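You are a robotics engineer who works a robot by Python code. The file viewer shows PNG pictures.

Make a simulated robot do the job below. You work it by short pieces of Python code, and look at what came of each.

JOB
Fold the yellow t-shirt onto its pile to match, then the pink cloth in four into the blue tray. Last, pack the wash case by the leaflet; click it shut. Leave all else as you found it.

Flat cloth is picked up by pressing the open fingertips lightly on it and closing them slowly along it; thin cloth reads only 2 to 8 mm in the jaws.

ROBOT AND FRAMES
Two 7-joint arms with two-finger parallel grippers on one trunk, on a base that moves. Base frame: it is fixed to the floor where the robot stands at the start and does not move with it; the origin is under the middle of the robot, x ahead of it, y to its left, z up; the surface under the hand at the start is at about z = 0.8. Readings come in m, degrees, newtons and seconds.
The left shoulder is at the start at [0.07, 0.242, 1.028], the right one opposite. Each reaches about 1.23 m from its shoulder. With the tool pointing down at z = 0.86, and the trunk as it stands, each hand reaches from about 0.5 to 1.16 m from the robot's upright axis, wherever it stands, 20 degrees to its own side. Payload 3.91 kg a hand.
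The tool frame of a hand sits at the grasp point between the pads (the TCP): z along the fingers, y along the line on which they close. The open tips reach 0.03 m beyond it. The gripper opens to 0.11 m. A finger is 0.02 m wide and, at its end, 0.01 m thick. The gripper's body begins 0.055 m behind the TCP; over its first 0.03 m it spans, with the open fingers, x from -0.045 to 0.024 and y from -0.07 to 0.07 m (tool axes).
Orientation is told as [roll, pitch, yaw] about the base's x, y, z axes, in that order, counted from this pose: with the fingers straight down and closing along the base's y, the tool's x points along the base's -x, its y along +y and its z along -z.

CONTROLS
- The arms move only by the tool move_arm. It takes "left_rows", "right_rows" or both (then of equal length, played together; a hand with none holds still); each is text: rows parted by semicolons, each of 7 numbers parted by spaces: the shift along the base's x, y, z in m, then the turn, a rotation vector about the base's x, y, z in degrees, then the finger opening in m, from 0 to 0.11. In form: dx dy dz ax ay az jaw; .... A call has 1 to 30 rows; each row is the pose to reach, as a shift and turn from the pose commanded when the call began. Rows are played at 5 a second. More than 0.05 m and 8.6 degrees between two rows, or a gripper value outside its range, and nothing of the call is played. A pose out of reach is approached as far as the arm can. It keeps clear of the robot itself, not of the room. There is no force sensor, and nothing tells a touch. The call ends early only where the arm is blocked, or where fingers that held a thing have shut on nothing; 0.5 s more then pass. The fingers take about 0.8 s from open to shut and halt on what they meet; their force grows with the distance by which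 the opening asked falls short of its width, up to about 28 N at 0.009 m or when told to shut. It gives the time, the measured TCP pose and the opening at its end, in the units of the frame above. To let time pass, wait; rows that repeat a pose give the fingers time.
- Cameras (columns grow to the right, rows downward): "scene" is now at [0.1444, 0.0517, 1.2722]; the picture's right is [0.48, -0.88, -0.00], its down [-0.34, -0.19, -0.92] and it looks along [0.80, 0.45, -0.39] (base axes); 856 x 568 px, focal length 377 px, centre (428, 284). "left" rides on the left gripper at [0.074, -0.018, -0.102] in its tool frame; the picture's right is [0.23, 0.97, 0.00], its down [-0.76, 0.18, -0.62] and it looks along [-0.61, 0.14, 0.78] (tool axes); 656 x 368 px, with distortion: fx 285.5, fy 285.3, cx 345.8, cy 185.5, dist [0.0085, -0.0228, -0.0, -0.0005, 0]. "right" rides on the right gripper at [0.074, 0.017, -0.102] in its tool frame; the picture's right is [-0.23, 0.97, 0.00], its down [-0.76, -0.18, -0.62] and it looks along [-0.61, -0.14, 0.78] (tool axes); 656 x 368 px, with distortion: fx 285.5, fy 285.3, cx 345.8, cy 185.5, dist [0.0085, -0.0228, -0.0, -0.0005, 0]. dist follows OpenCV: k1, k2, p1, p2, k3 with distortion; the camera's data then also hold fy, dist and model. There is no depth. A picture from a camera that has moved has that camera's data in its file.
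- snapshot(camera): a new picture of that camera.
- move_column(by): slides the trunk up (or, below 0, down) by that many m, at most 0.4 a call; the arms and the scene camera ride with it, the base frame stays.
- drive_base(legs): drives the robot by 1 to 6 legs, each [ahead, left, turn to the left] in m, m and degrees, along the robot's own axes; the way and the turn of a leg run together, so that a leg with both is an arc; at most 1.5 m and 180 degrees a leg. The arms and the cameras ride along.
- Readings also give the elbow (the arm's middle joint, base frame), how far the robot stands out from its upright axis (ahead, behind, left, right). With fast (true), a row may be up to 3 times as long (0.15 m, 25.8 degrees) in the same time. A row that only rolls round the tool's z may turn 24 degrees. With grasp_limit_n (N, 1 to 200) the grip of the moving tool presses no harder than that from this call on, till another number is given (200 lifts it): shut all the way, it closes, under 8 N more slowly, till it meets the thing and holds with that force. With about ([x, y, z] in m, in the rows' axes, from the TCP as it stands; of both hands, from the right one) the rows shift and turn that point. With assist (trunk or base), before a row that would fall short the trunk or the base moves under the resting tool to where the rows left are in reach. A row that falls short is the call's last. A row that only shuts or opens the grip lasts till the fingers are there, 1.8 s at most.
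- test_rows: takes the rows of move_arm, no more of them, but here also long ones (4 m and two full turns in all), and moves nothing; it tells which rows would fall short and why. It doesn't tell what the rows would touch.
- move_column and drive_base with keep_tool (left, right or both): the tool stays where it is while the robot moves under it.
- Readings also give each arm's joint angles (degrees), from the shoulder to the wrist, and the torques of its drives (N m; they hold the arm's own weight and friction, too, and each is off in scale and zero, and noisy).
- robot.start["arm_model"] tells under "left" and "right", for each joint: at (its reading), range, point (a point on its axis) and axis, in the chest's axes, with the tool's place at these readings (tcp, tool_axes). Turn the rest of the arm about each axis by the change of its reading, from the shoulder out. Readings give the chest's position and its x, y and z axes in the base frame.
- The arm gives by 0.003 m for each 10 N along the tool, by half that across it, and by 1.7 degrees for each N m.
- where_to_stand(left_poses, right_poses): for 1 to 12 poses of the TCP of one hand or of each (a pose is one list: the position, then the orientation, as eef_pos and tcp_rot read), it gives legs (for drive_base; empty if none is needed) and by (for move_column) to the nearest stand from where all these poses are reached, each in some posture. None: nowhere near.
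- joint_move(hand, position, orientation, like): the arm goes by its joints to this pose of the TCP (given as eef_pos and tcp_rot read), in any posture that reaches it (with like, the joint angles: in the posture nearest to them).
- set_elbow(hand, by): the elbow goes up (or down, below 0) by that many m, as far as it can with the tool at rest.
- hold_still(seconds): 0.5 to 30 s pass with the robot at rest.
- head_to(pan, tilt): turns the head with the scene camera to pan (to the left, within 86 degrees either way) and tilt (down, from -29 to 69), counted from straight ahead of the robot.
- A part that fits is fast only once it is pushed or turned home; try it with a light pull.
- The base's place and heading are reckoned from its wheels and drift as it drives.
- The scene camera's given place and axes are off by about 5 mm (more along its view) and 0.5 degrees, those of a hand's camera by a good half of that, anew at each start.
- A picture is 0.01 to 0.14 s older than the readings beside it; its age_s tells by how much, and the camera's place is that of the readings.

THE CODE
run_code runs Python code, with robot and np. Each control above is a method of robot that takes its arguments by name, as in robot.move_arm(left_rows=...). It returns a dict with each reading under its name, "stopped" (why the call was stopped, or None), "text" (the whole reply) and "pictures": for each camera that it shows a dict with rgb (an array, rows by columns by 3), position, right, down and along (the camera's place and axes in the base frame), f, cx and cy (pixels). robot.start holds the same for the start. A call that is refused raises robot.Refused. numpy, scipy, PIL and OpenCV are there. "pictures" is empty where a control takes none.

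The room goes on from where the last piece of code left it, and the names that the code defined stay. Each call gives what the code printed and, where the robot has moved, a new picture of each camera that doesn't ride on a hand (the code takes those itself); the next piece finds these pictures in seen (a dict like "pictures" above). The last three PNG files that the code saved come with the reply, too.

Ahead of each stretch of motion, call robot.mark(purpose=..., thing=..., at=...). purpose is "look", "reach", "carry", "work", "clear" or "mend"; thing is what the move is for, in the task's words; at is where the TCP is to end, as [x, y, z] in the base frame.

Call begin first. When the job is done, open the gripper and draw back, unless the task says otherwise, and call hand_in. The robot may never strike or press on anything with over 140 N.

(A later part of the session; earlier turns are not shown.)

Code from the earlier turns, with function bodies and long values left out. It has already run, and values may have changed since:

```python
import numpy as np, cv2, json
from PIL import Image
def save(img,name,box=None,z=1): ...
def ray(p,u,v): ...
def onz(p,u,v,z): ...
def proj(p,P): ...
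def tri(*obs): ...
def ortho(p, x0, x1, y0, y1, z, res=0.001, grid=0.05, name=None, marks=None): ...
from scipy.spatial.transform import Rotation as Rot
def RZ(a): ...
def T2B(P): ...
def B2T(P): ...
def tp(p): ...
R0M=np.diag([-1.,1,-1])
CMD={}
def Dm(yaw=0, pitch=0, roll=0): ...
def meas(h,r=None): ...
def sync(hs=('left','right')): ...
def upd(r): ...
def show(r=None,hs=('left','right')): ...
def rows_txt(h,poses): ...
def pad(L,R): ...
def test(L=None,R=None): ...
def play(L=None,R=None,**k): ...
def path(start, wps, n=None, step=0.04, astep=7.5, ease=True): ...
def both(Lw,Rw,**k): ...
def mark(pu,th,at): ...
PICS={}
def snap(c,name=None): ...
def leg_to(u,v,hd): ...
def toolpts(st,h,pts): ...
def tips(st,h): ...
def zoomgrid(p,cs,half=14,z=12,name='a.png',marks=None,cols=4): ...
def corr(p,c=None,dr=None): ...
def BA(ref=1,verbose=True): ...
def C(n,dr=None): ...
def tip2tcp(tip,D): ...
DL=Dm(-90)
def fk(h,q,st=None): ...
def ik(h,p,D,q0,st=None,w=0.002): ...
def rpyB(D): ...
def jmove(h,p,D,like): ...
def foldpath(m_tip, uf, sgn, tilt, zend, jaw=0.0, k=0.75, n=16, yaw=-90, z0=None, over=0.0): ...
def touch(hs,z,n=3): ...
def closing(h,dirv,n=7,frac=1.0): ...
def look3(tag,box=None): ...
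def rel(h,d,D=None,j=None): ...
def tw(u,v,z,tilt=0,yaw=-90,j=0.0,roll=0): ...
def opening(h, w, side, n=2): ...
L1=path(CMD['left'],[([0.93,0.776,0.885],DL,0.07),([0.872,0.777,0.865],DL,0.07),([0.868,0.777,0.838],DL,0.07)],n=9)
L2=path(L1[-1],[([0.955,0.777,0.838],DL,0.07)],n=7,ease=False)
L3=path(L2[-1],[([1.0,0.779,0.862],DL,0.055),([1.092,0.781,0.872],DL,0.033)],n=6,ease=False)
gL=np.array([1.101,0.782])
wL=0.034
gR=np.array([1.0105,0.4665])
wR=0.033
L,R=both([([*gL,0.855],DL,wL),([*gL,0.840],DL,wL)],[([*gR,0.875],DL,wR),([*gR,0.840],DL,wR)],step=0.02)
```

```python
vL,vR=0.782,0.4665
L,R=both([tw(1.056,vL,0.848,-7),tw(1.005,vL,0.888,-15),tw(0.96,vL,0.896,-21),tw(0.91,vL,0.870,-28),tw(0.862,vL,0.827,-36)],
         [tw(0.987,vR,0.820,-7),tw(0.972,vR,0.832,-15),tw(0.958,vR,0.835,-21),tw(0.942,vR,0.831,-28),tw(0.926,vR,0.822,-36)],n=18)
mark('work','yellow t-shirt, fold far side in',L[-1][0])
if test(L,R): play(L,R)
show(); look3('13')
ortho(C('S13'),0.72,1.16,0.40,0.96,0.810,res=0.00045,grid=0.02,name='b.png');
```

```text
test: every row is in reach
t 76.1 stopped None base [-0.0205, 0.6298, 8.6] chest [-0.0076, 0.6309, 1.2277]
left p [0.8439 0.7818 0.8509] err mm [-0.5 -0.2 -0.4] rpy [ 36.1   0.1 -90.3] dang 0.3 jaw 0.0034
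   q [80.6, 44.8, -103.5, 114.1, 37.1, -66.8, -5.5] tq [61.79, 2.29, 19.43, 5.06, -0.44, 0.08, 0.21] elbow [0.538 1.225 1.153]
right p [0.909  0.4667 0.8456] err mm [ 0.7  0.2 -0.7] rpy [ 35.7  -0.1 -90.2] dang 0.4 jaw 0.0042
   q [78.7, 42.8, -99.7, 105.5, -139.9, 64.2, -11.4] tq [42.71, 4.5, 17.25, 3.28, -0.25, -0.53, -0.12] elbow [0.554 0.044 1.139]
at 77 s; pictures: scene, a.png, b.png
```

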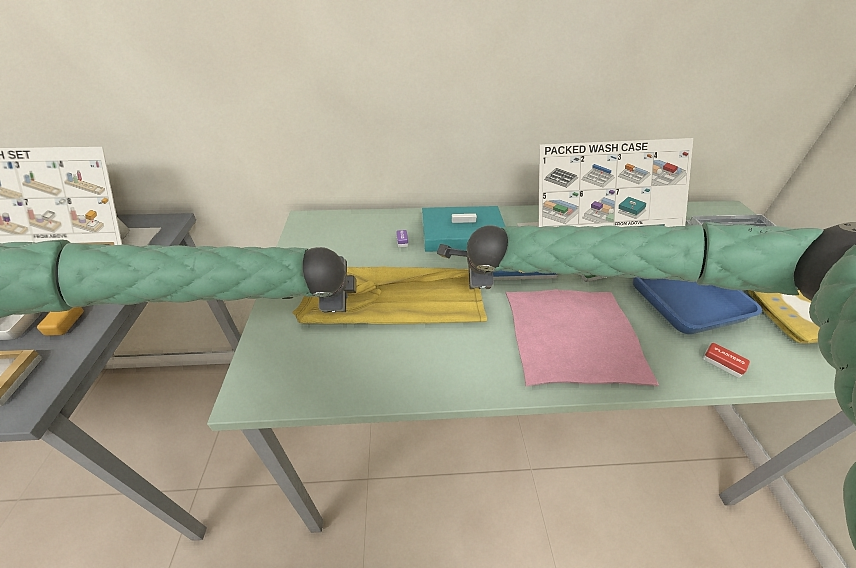

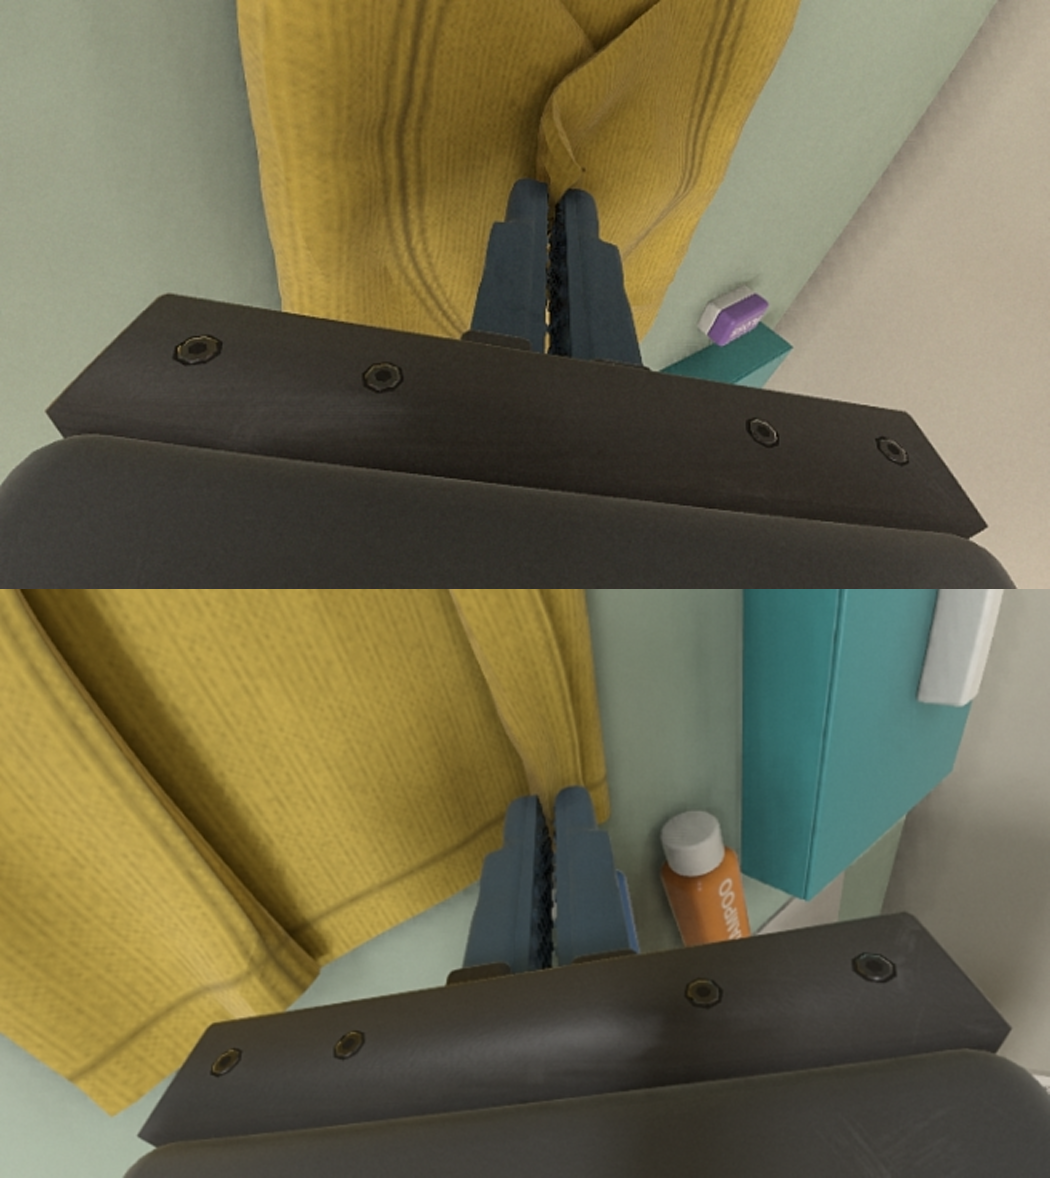

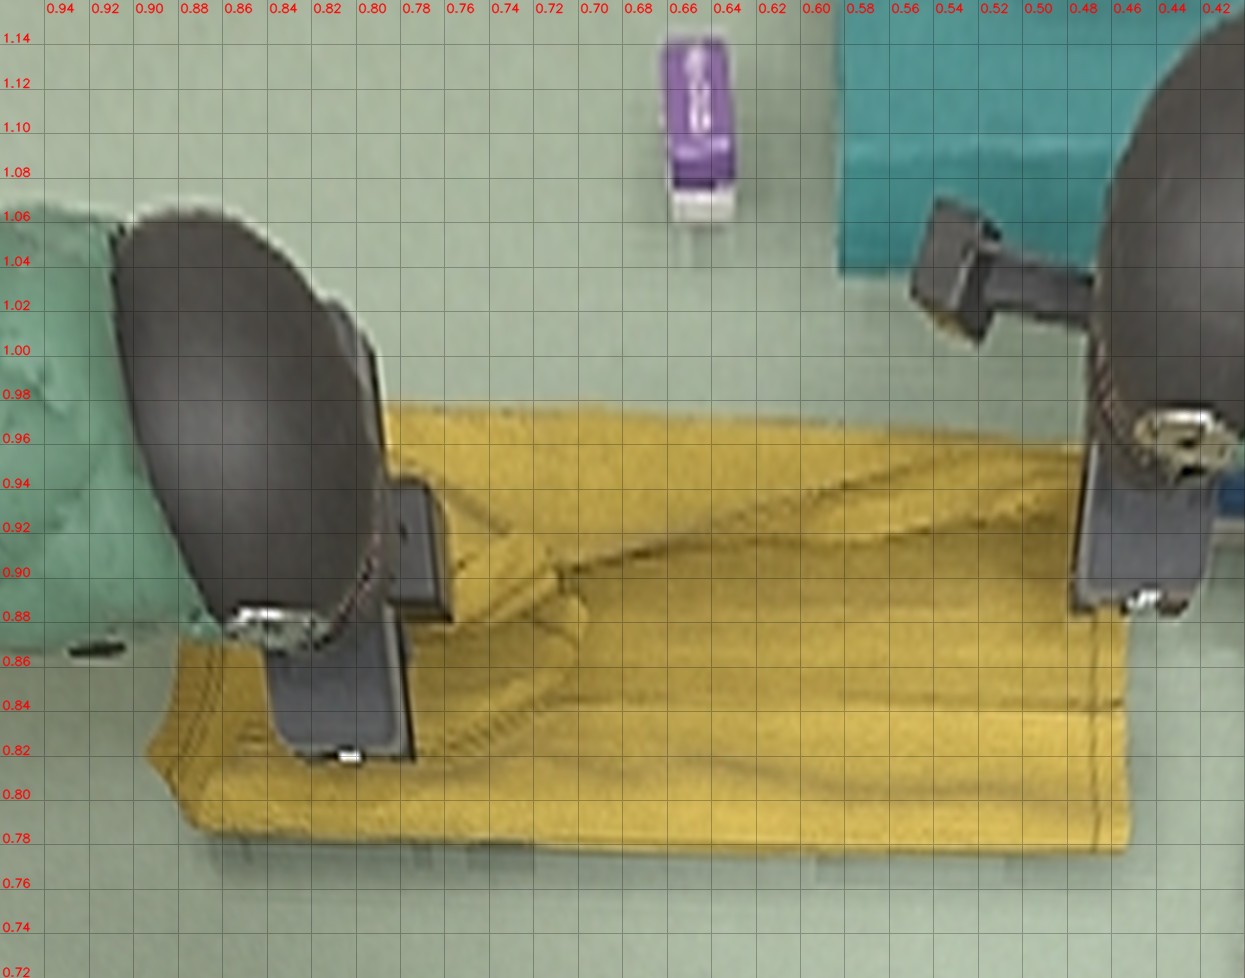

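```python
L,R=both([tw(0.842,vL,0.825,-38)],[tw(0.920,vR,0.821,-38)],n=3)
play(L,R); look3('14')
a=ortho(C('PL14'),0.74,1.02,0.68,0.90,0.809,res=0.0004,grid=0.02); b=ortho(C('PR14'),0.74,1.02,0.40,0.62,0.808,res=0.0004,grid=0.02)
Image.fromarray(np.hstack([a,b])).save('c.png')
ortho(C('S14'),0.72,1.06,0.40,0.96,0.810,res=0.00045,grid=0.02,name='b.png');
```

```text
at 79 s; pictures: scene, a.png, c.png, b.png
```

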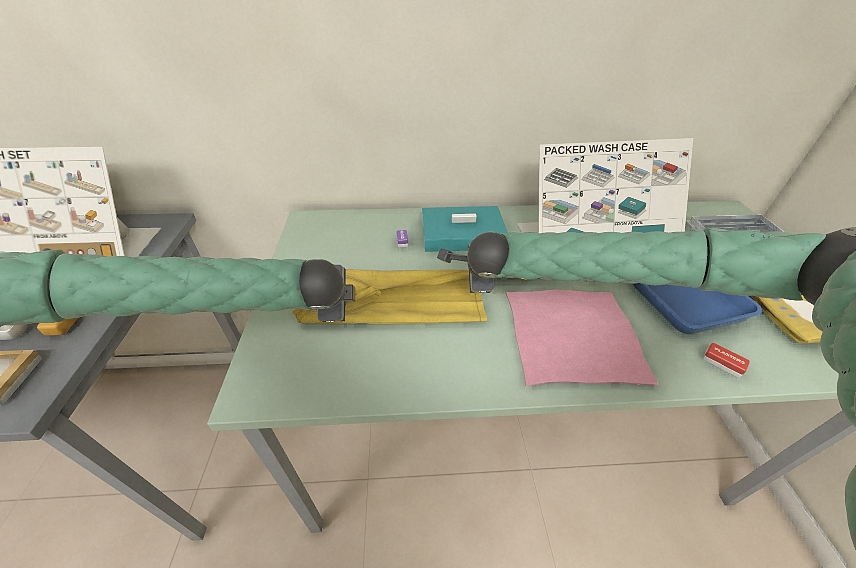

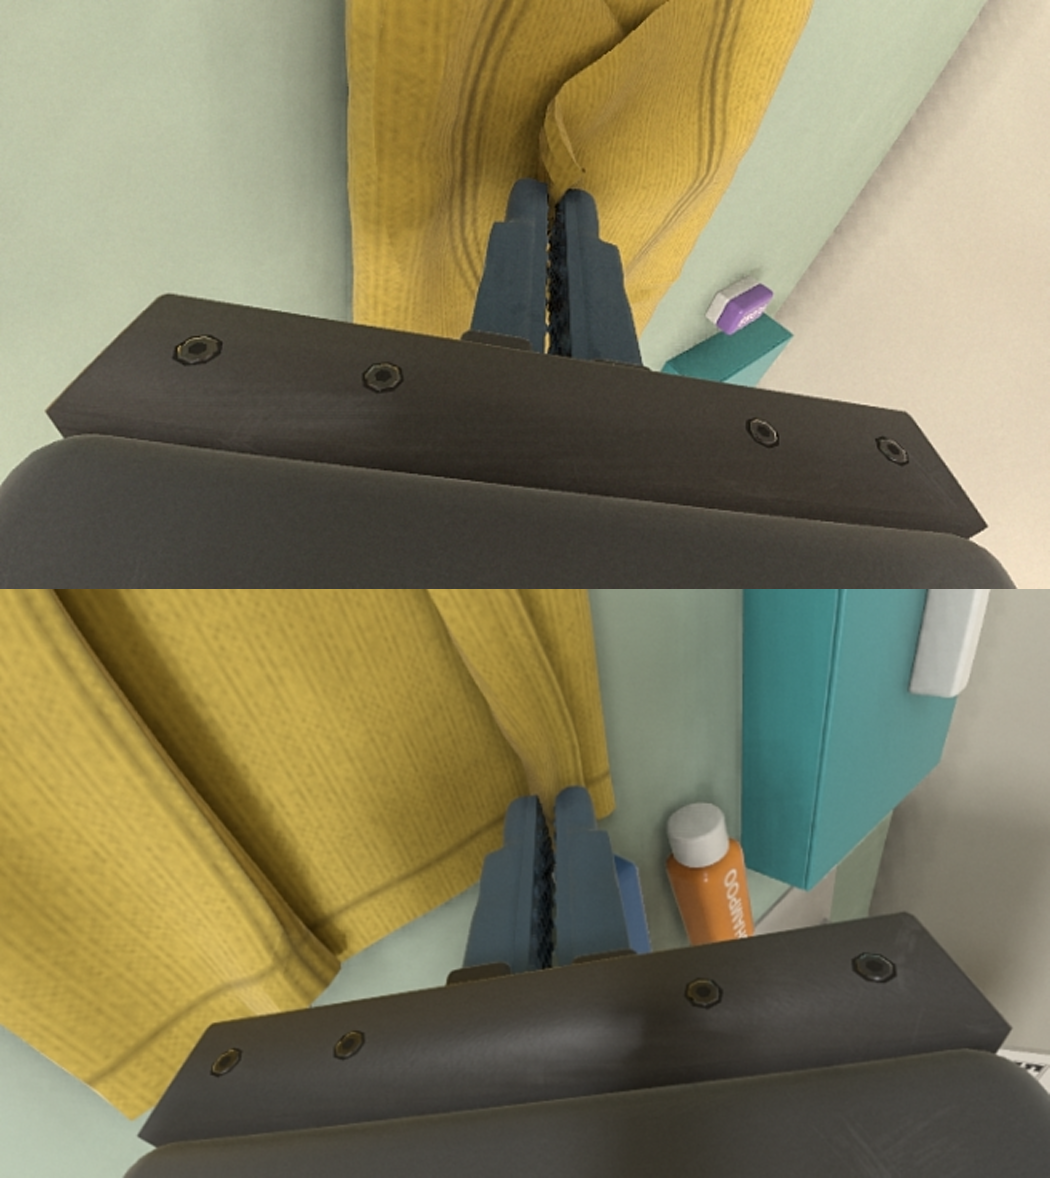

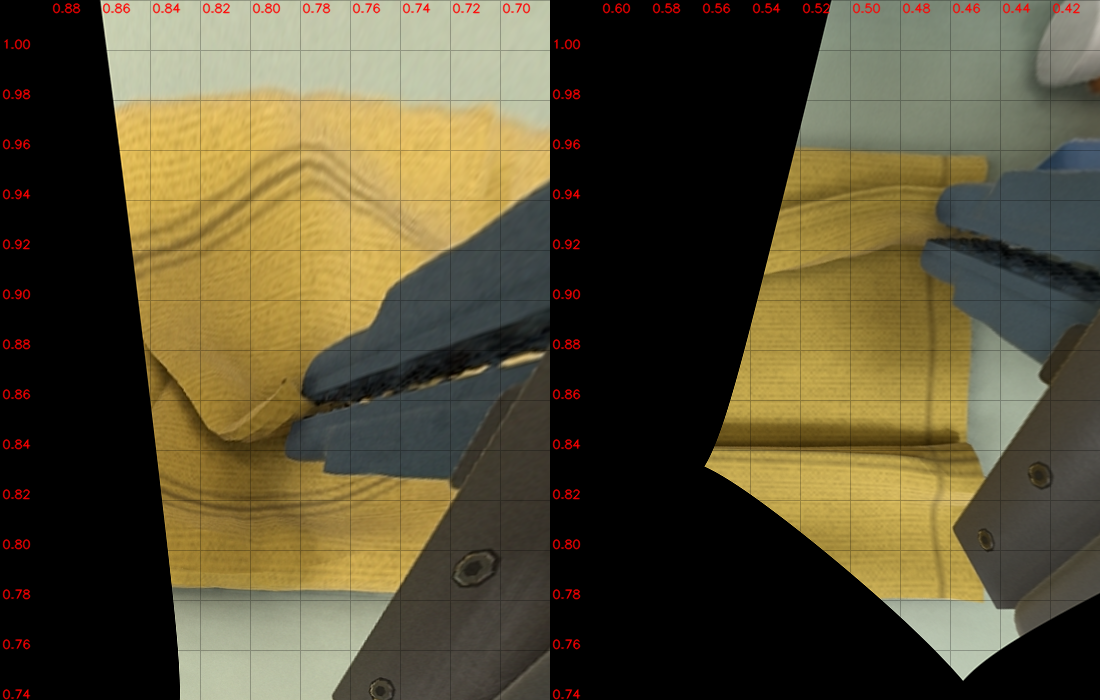

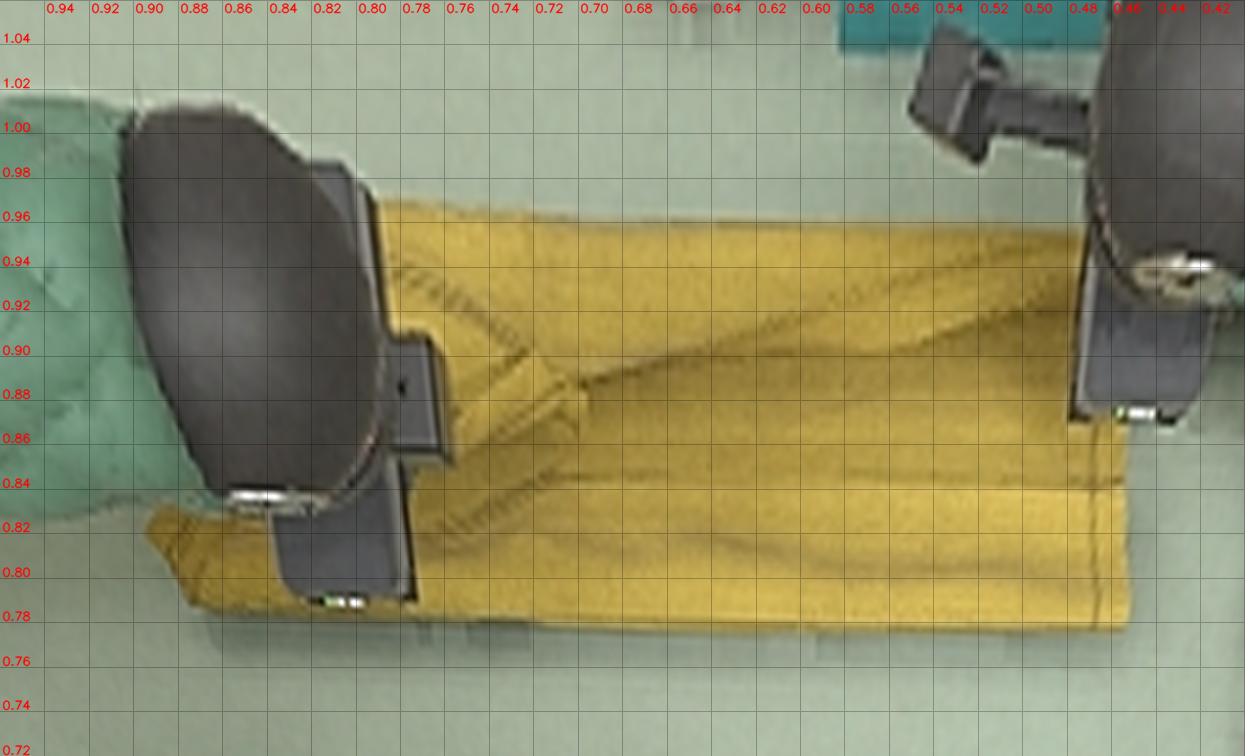

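```python
Lo=opening('left',0.04,-1,3); Ro=opening('right',0.034,-1,3)
L=path(Lo[-1],[(Lo[-1][0]+[-0.035,0,0.018],Dm(-90,-32),0.04),([0.785,0.77,0.905],Dm(-100,-15),0.04)],n=6)
R=path(Ro[-1],[(Ro[-1][0]+[-0.035,0,0.018],Dm(-90,-32),0.034),([0.825,0.468,0.895],Dm(-75,-15),0.034)],n=6)
mark('clear','yellow t-shirt, far side',L[-1][0])
if test(Lo+L,Ro+R): play(Lo+L,Ro+R)
show(); look3('15')
ortho(C('S15'),0.72,1.06,0.40,0.96,0.810,res=0.00045,grid=0.02,name='b.png');
```

```text
test: every row is in reach
t 81.5 stopped None base [-0.0205, 0.6298, 8.6] chest [-0.0076, 0.6306, 1.2271]
left p [0.7847 0.7702 0.9038] err mm [-0.3  0.2 -1.2] rpy [  15.2    2.4 -100.1] dang 0.6 jaw 0.0407
   q [87.3, 44.9, -102.2, 116.9, 66.0, -73.7, -23.8] tq [60.3, 0.88, 20.44, 1.42, -0.2, 0.17, 0.03] elbow [0.544 1.227 1.201]
right p [0.8257 0.4672 0.8948] err mm [ 0.7 -0.8 -0.2] rpy [ 14.5  -3.6 -75.5] dang 0.2 jaw 0.0342
   q [85.7, 45.1, -100.5, 111.6, -112.9, 72.9, -33.4] tq [40.73, 0.38, 17.05, 2.61, -0.15, -0.42, 0.02] elbow [0.548 0.028 1.19 ]
at 82 s; pictures: scene, a.png, b.png
```

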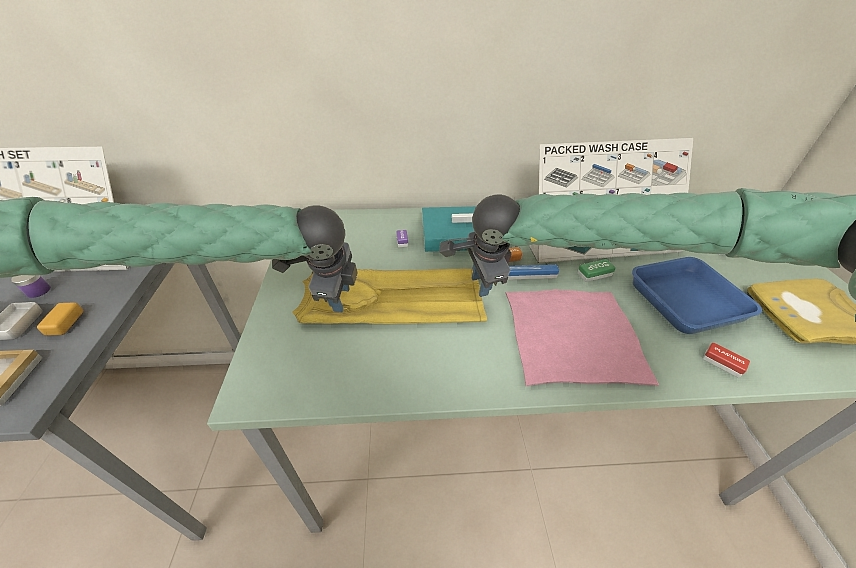

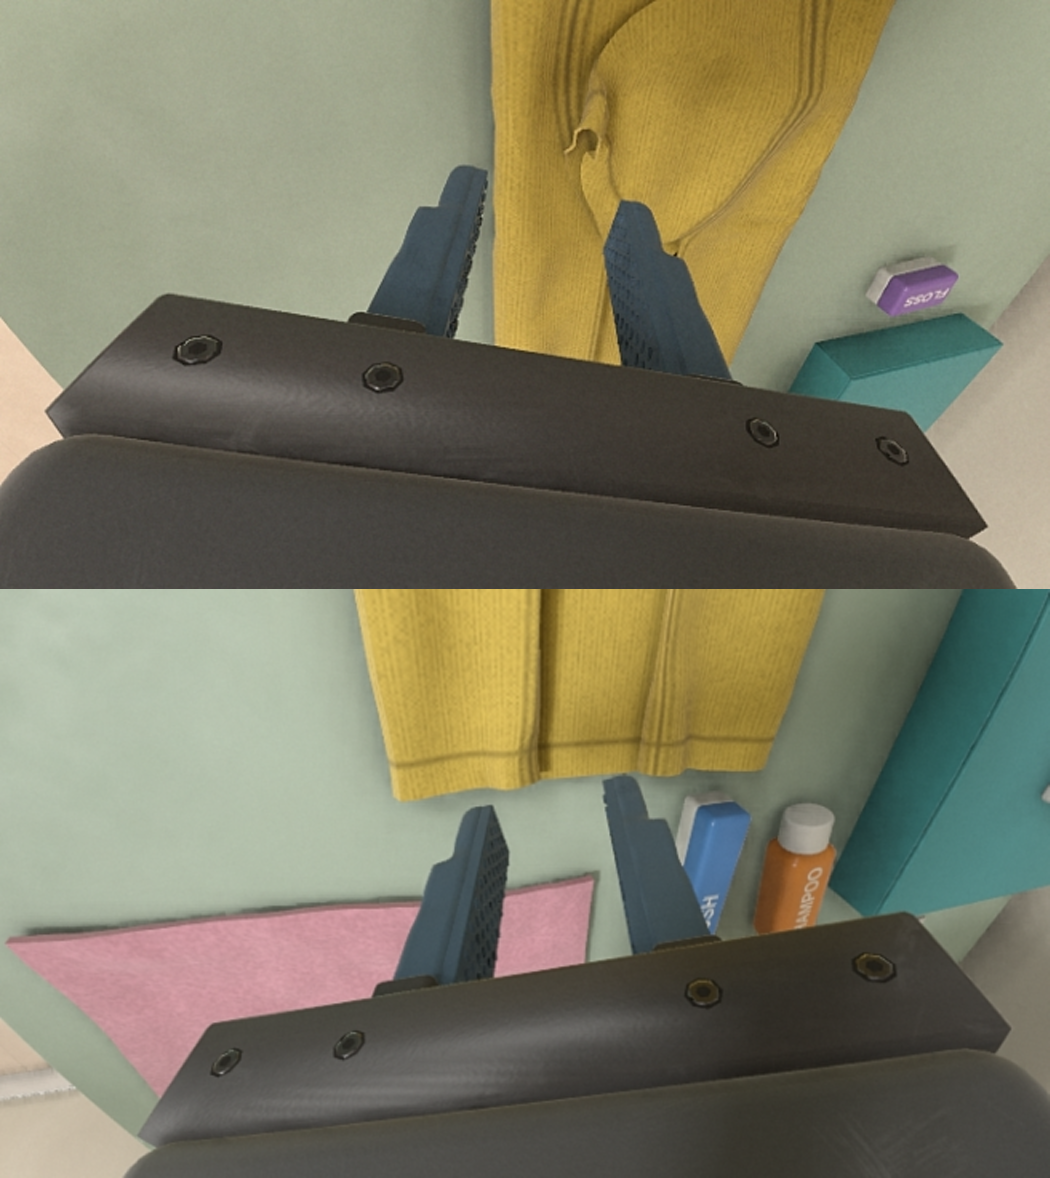

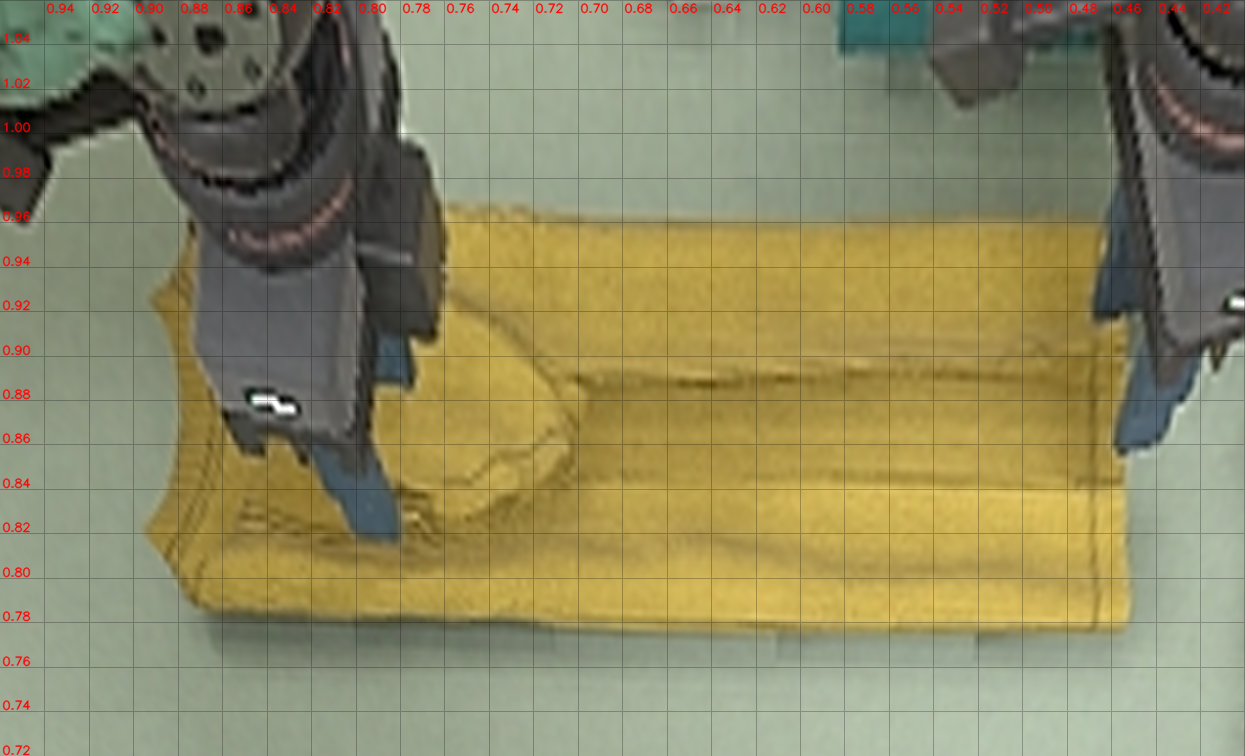

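```python
def Dh(yaw,roll=0,lean=0):
    # yaw, then lean about table y (top towards +u), then roll about table x (top towards +v is positive here)
    return Rot.from_euler('x',-roll,degrees=True)*Rot.from_euler('y',lean,degrees=True)*Rot.from_euler('z',yaw,degrees=True)
def th(h,u,v,z,roll=0,j=0.0):
    D=Dh(-180,roll,4) if h=='left' else Dh(0,roll,-4); return (tip2tcp([u,v,z],D),D,j)
print((Dh(0,30,-4).as_matrix()@R0M)[:,2])
uL,uR=0.937,0.802; vg=0.477; w=0.034
L=path(CMD['left'],[([0.90,0.70,0.915],Dm(-140,-2),w),([0.94,0.57,0.905],Dh(-175,0,4),w),th('left',uL,vg,0.85,0,w)],n=16)
R=path(CMD['right'],[([0.795,0.47,0.895],Dh(-20,0,-5),w),th('right',uR,vg,0.85,0,w)],n=12)
L,R=pad(L,R)
Ld=[th('left',uL,vg,0.803,0,w)]; Rd=[th('right',uR,vg,0.803,0,w)]
def fold3(h,u): return [th(h,u,0.55,0.865,6),th(h,u,0.63,0.925,12),th(h,u,0.70,0.935,17),th(h,u,0.78,0.89,23),th(h,u,0.842,0.83,28)]
ok=test(L+Ld+fold3('left',uL),R+Rd+fold3('right',uR))
if ok:
    mark('reach','yellow t-shirt, hem corners',th('right',uR,vg,0.803)[0]); play(L,R); show(); look3('16')
    a=ortho(C('PL16'),0.74,1.02,0.40,0.62,0.808,res=0.0004,grid=0.02); b=ortho(C('PR16'),0.74,1.02,0.40,0.62,0.808,res=0.0004,grid=0.02)
    Image.fromarray(np.hstack([a,b])).save('c.png')
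    ortho(C('S16'),0.72,1.06,0.40,0.96,0.810,res=0.00045,grid=0.02,name='b.png');
```

```text
[ 0.06975647 -0.49878203 -0.86391581]
test: every row is in reach
t 86.0 stopped None base [-0.0205, 0.6298, 8.6] chest [-0.0054, 0.6278, 1.2279]
left p [0.9387 0.4765 0.8795] err mm [-0.4 -0.5 -0.4] rpy [  0.3  -3.9 179.9] dang 0.3 jaw 0.0346
   q [85.1, 6.5, -99.5, 68.3, 92.3, -80.1, -118.6] tq [82.14, -2.81, 19.74, 0.0, 0.53, -0.26, -0.03] elbow [0.677 0.896 1.177]
right p [0.8008 0.4753 0.8797] err mm [ 0.9 -1.7 -0.2] rpy [ 0.3 -3.9 -0.4] dang 0.5 jaw 0.0342
   q [89.9, 42.6, -106.7, 109.8, -100.3, 72.5, -110.1] tq [43.08, 2.64, 17.22, 2.28, -0.14, -0.33, -0.25] elbow [0.564 0.045 1.217]
at 86 s; pictures: scene, a.png, c.png, b.png
```

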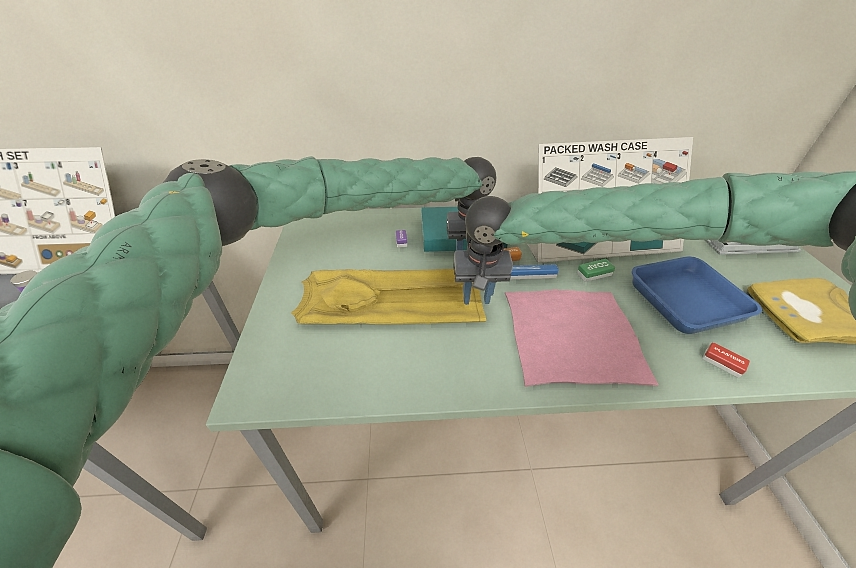

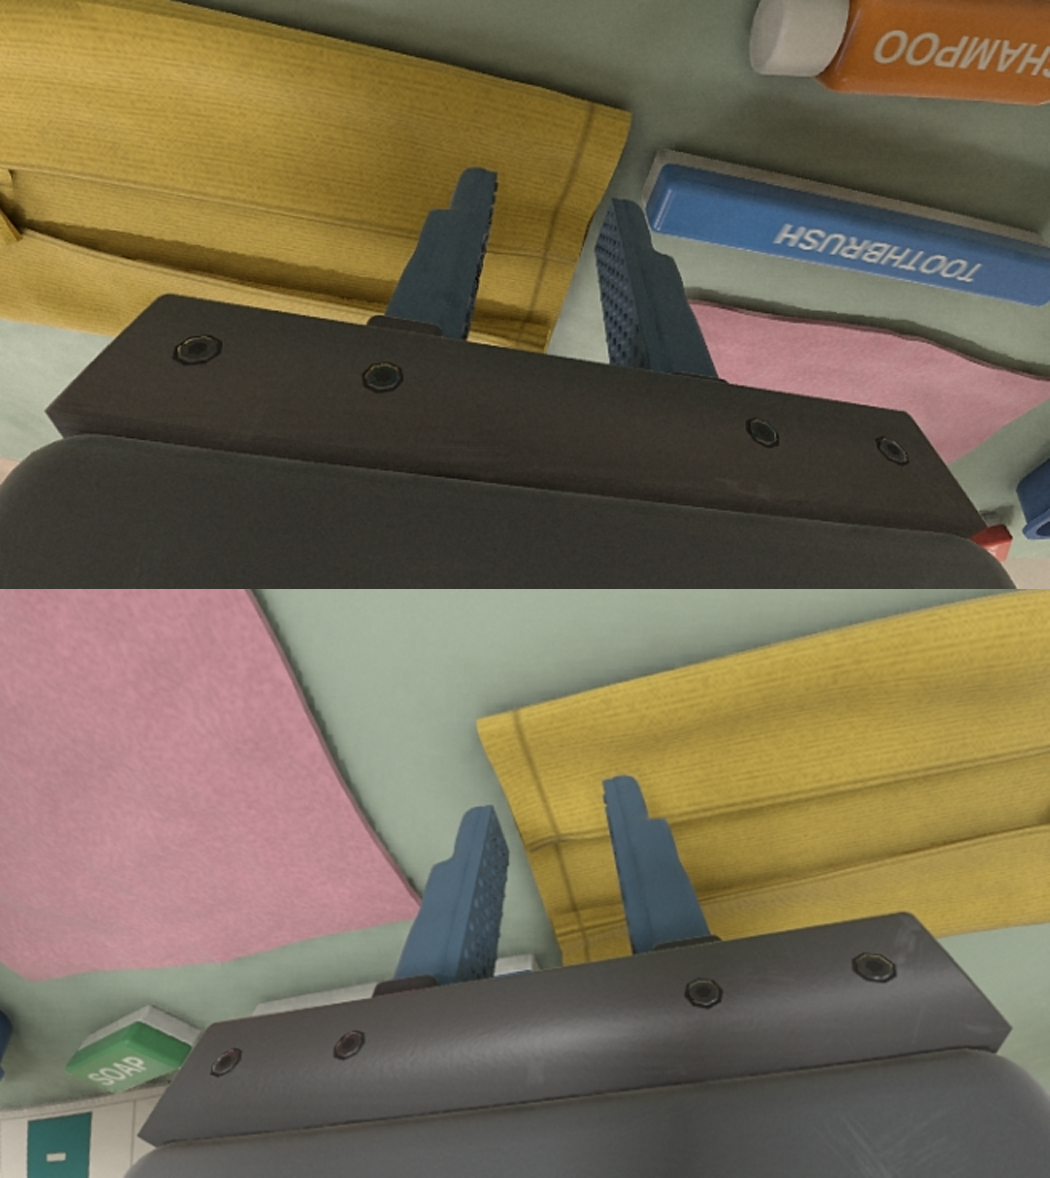

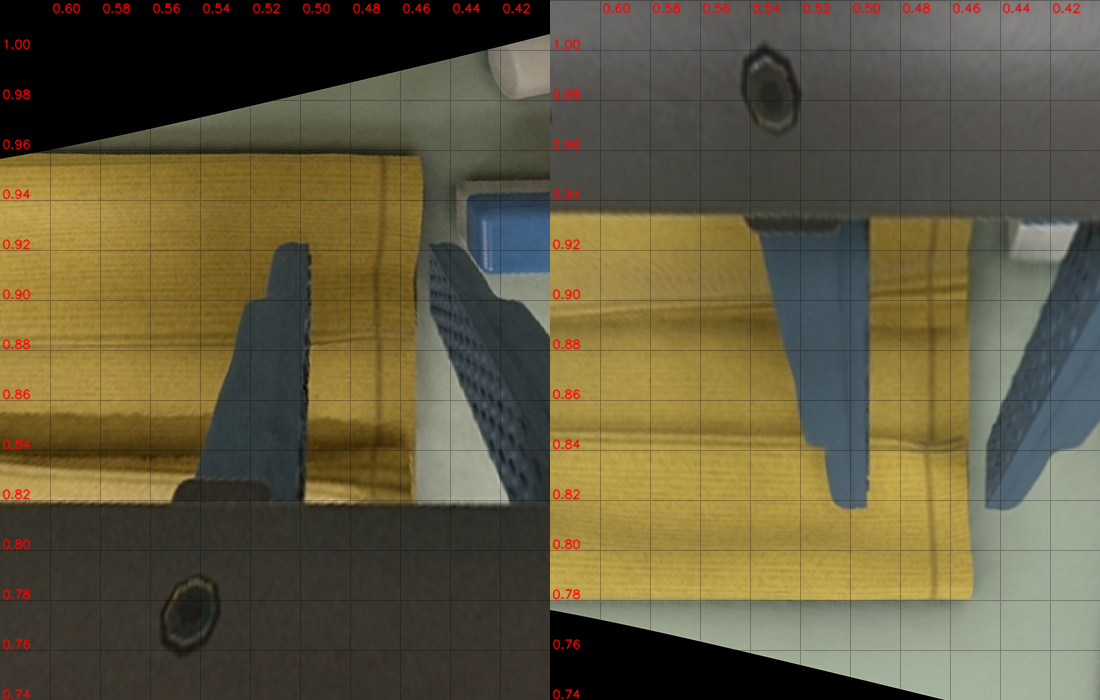

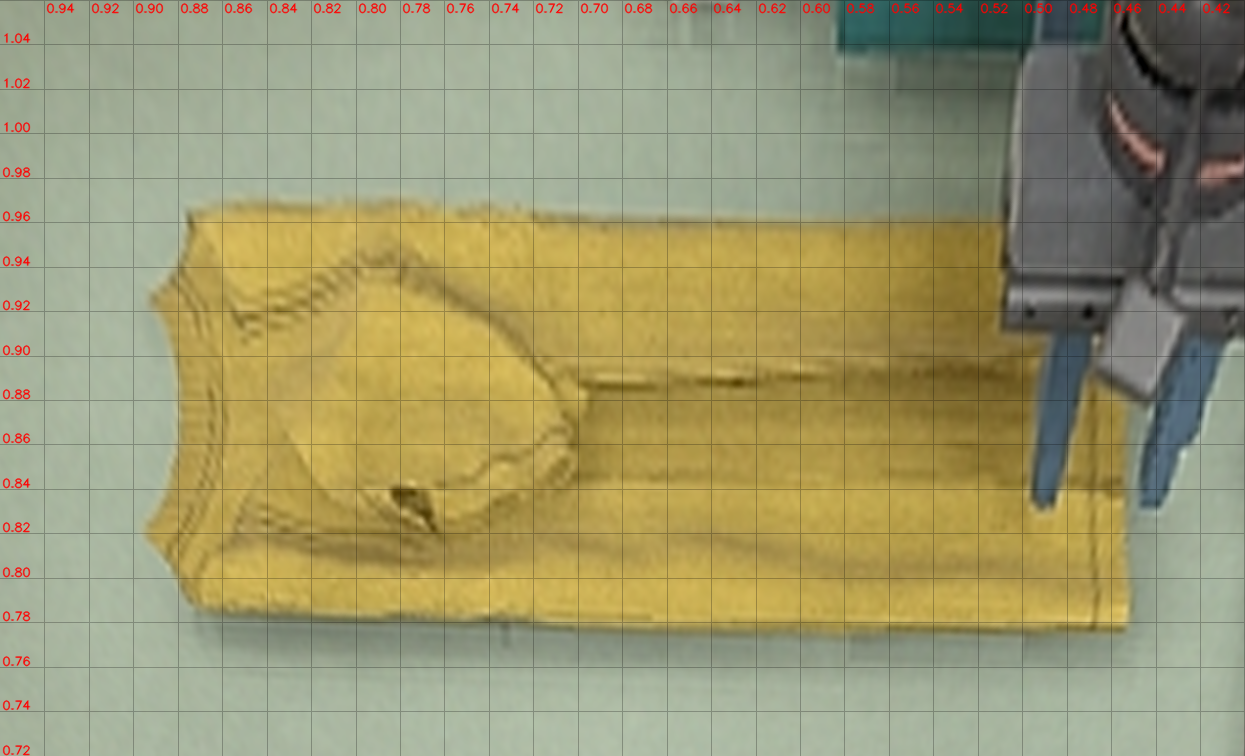

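```python
vg=0.4775; w=0.036
L,R=both([th('left',uL,vg,0.816,0,w)],[th('right',uR-0.001,vg+0.001,0.816,0,w)],n=3)
L+=path(L[-1],[th('left',uL,vg,0.8025,0,w)],n=3,ease=False); R+=path(R[-1],[th('right',uR-0.001,vg+0.001,0.8025,0,w)],n=3,ease=False)
play(L,R); show(); look3('17')
```

```text
t 87.4 stopped None base [-0.0205, 0.6298, 8.6] chest [-0.0069, 0.6277, 1.2283]
left p [0.9385 0.4772 0.8352] err mm [-0.6 -0.3  2.8] rpy [  0.4  -3.9 179.9] dang 0.4 jaw 0.0346
   q [82.6, 5.7, -100.9, 66.1, 91.1, -77.7, -119.6] tq [73.49, -2.75, 15.87, -0.41, 0.26, 0.05, -0.15] elbow [0.675 0.888 1.153]
right p [0.7996 0.4772 0.8352] err mm [ 0.7 -1.3  2.8] rpy [ 0.3 -4.  -0.4] dang 0.5 jaw 0.0342
   q [86.8, 41.6, -107.8, 108.0, -103.3, 70.1, -109.7] tq [38.4, 2.16, 13.26, 2.93, 0.28, -0.23, -0.07] elbow [0.568 0.052 1.194]
at 88 s; pictures: scene, a.png
```

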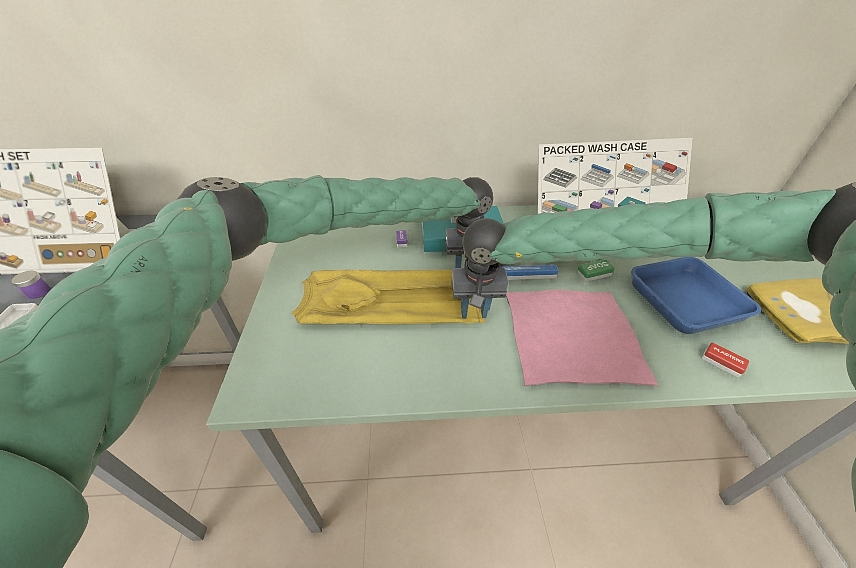

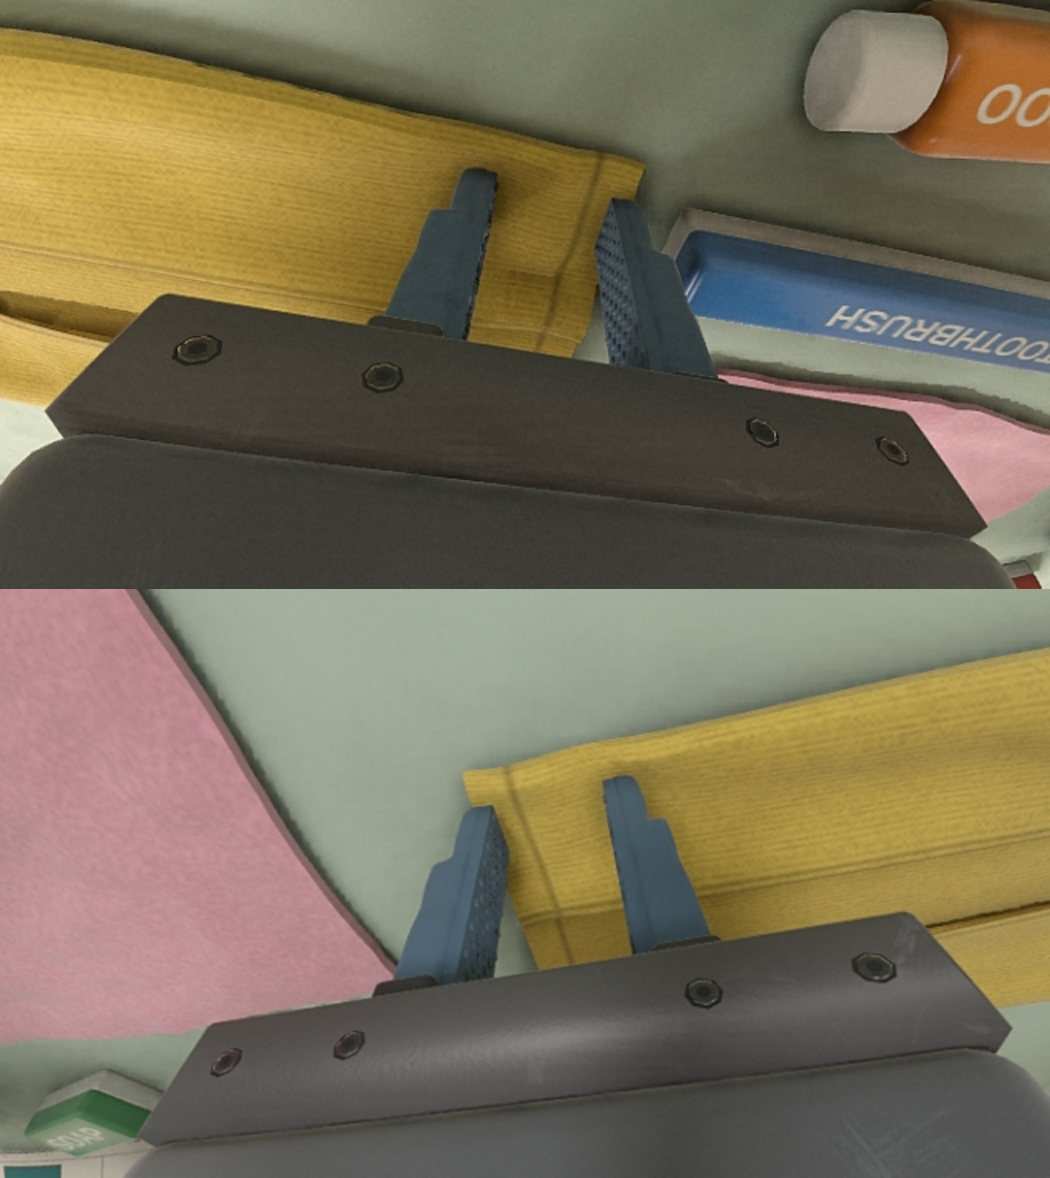

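```python
mark('work','yellow t-shirt, pinch hem',CMD['right'][0])
def up(X,dz): return [(p+np.array([0,0,dz]),D,j) for p,D,j in X]
play(up(closing('left',[0,1,0],n=6,frac=0.9)[:-1],0.001),up(closing('right',[0,1,0],n=6,frac=0.9)[:-1],0.001)); show(); look3('18')
```

```text
t 94.1 stopped None base [-0.0205, 0.6298, 8.6] chest [-0.0067, 0.6277, 1.228]
left p [0.9392 0.4893 0.835 ] err mm [ 0.1 -2.1  1.6] rpy [ 1.0e-01 -3.9e+00  1.8e+02] dang 0.1 jaw 0.0061
   q [82.7, 6.8, -100.8, 67.1, 90.8, -77.8, -119.7] tq [74.58, -0.5, 14.37, 0.35, 0.05, -0.36, -0.17] elbow [0.674 0.899 1.153]
right p [0.7996 0.4909 0.8353] err mm [ 0.7 -1.5  1.9] rpy [-0.1 -3.9  0.1] dang 0.2 jaw 0.0072
   q [86.7, 40.2, -107.6, 107.7, -103.3, 70.8, -109.1] tq [40.72, -0.35, 12.65, 2.76, 0.35, -0.23, 0.16] elbow [0.577 0.063 1.192]
at 94 s; pictures: scene, a.png
```

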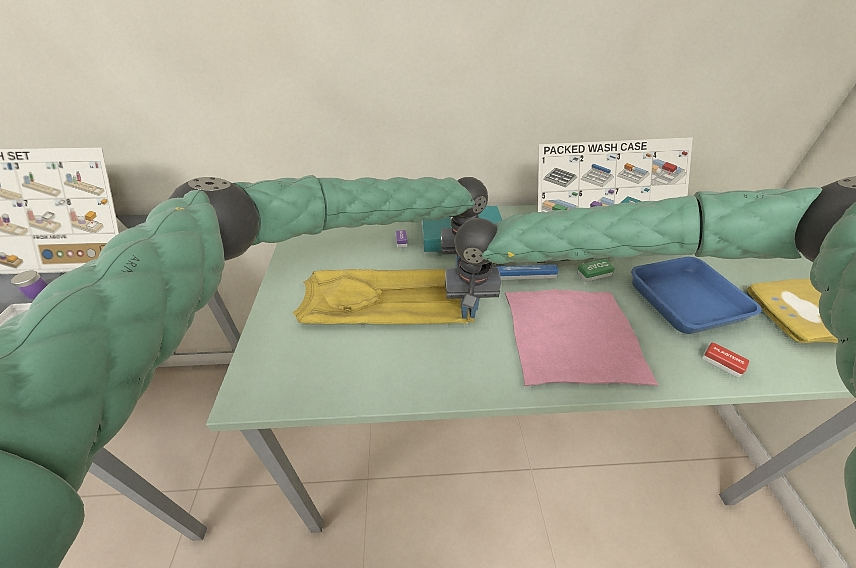

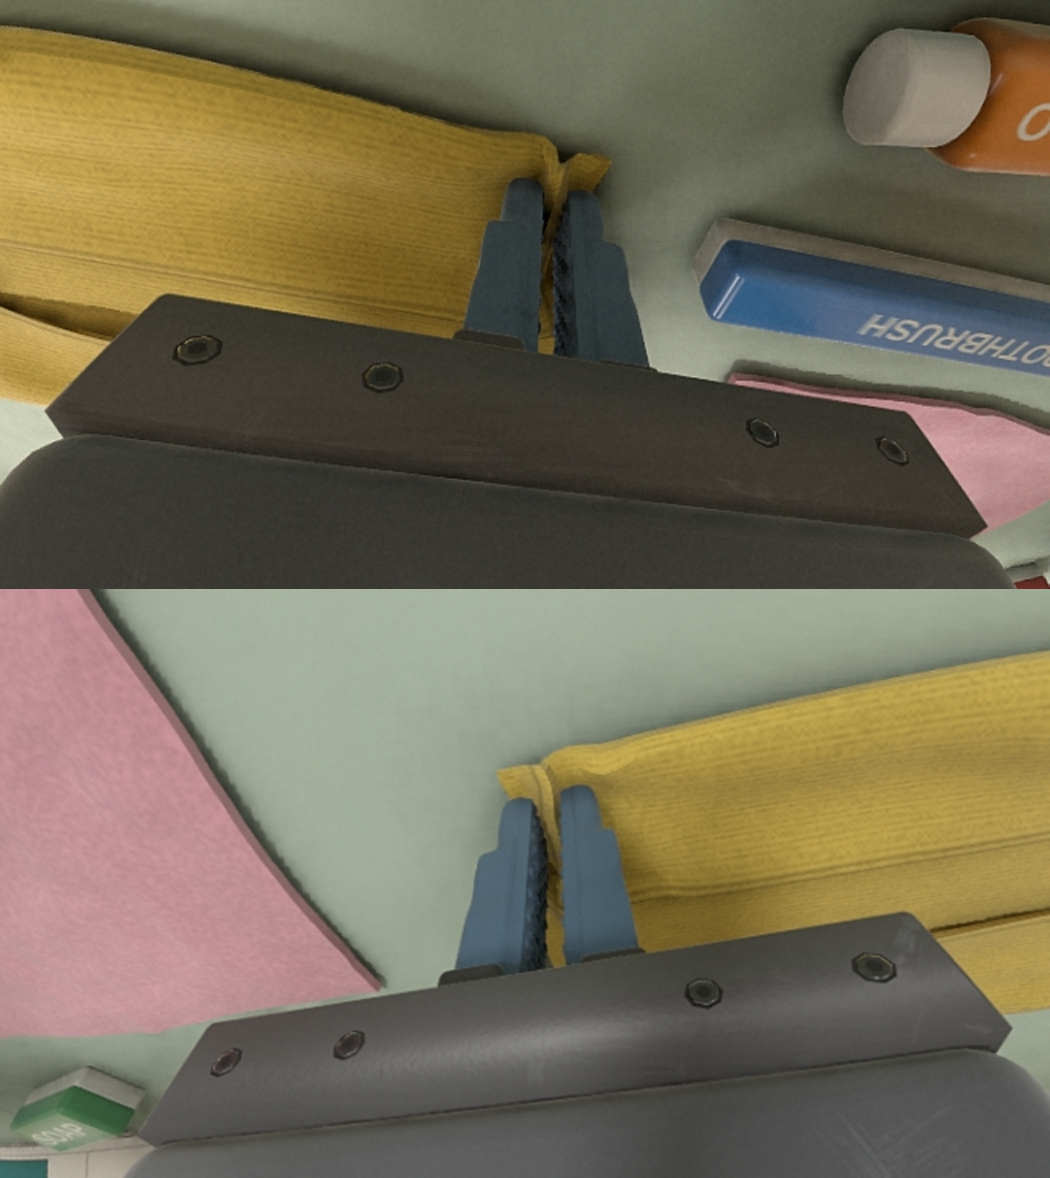

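```python
def fold3(h,u): return [th(h,u+0.001,0.55,0.868,5),th(h,u+0.002,0.625,0.935,11),th(h,u+0.004,0.70,0.950,17),th(h,u+0.006,0.78,0.905,23),th(h,u+0.007,0.845,0.833,30)]
L,R=both(fold3('left',uL),fold3('right',uR),n=20)
mark('work','yellow t-shirt, fold in half',R[-1][0])
if test(L,R): play(L,R)
show(); look3('19')
ortho(C('S19'),0.72,1.06,0.50,0.96,0.815,res=0.0004,grid=0.02,name='b.png');
```

```text
test: every row is in reach
t 99.3 stopped None base [-0.0205, 0.6298, 8.6] chest [-0.0067, 0.6362, 1.2275]
left p [0.9464 0.8599 0.8582] err mm [ 0.3 -0.  -0.7] rpy [ 30.3  -3.5 177.7] dang 0.4 jaw 0.0053
   q [74.1, 44.1, -86.2, 81.3, 107.9, -67.6, -152.0] tq [70.87, 7.45, 21.5, 4.75, 1.03, 0.17, -0.19] elbow [0.535 1.22  1.117]
right p [0.8077 0.8596 0.8584] err mm [ 0.8 -0.4 -0.5] rpy [-30.1  -3.3   1.9] dang 0.2 jaw 0.0065
   q [89.2, -7.9, -111.7, 73.3, -93.4, 97.8, -99.2] tq [49.2, 0.28, 14.71, -1.18, 0.02, 0.17, -0.07] elbow [0.67  0.494 1.207]
at 101 s; pictures: scene, a.png, b.png
```

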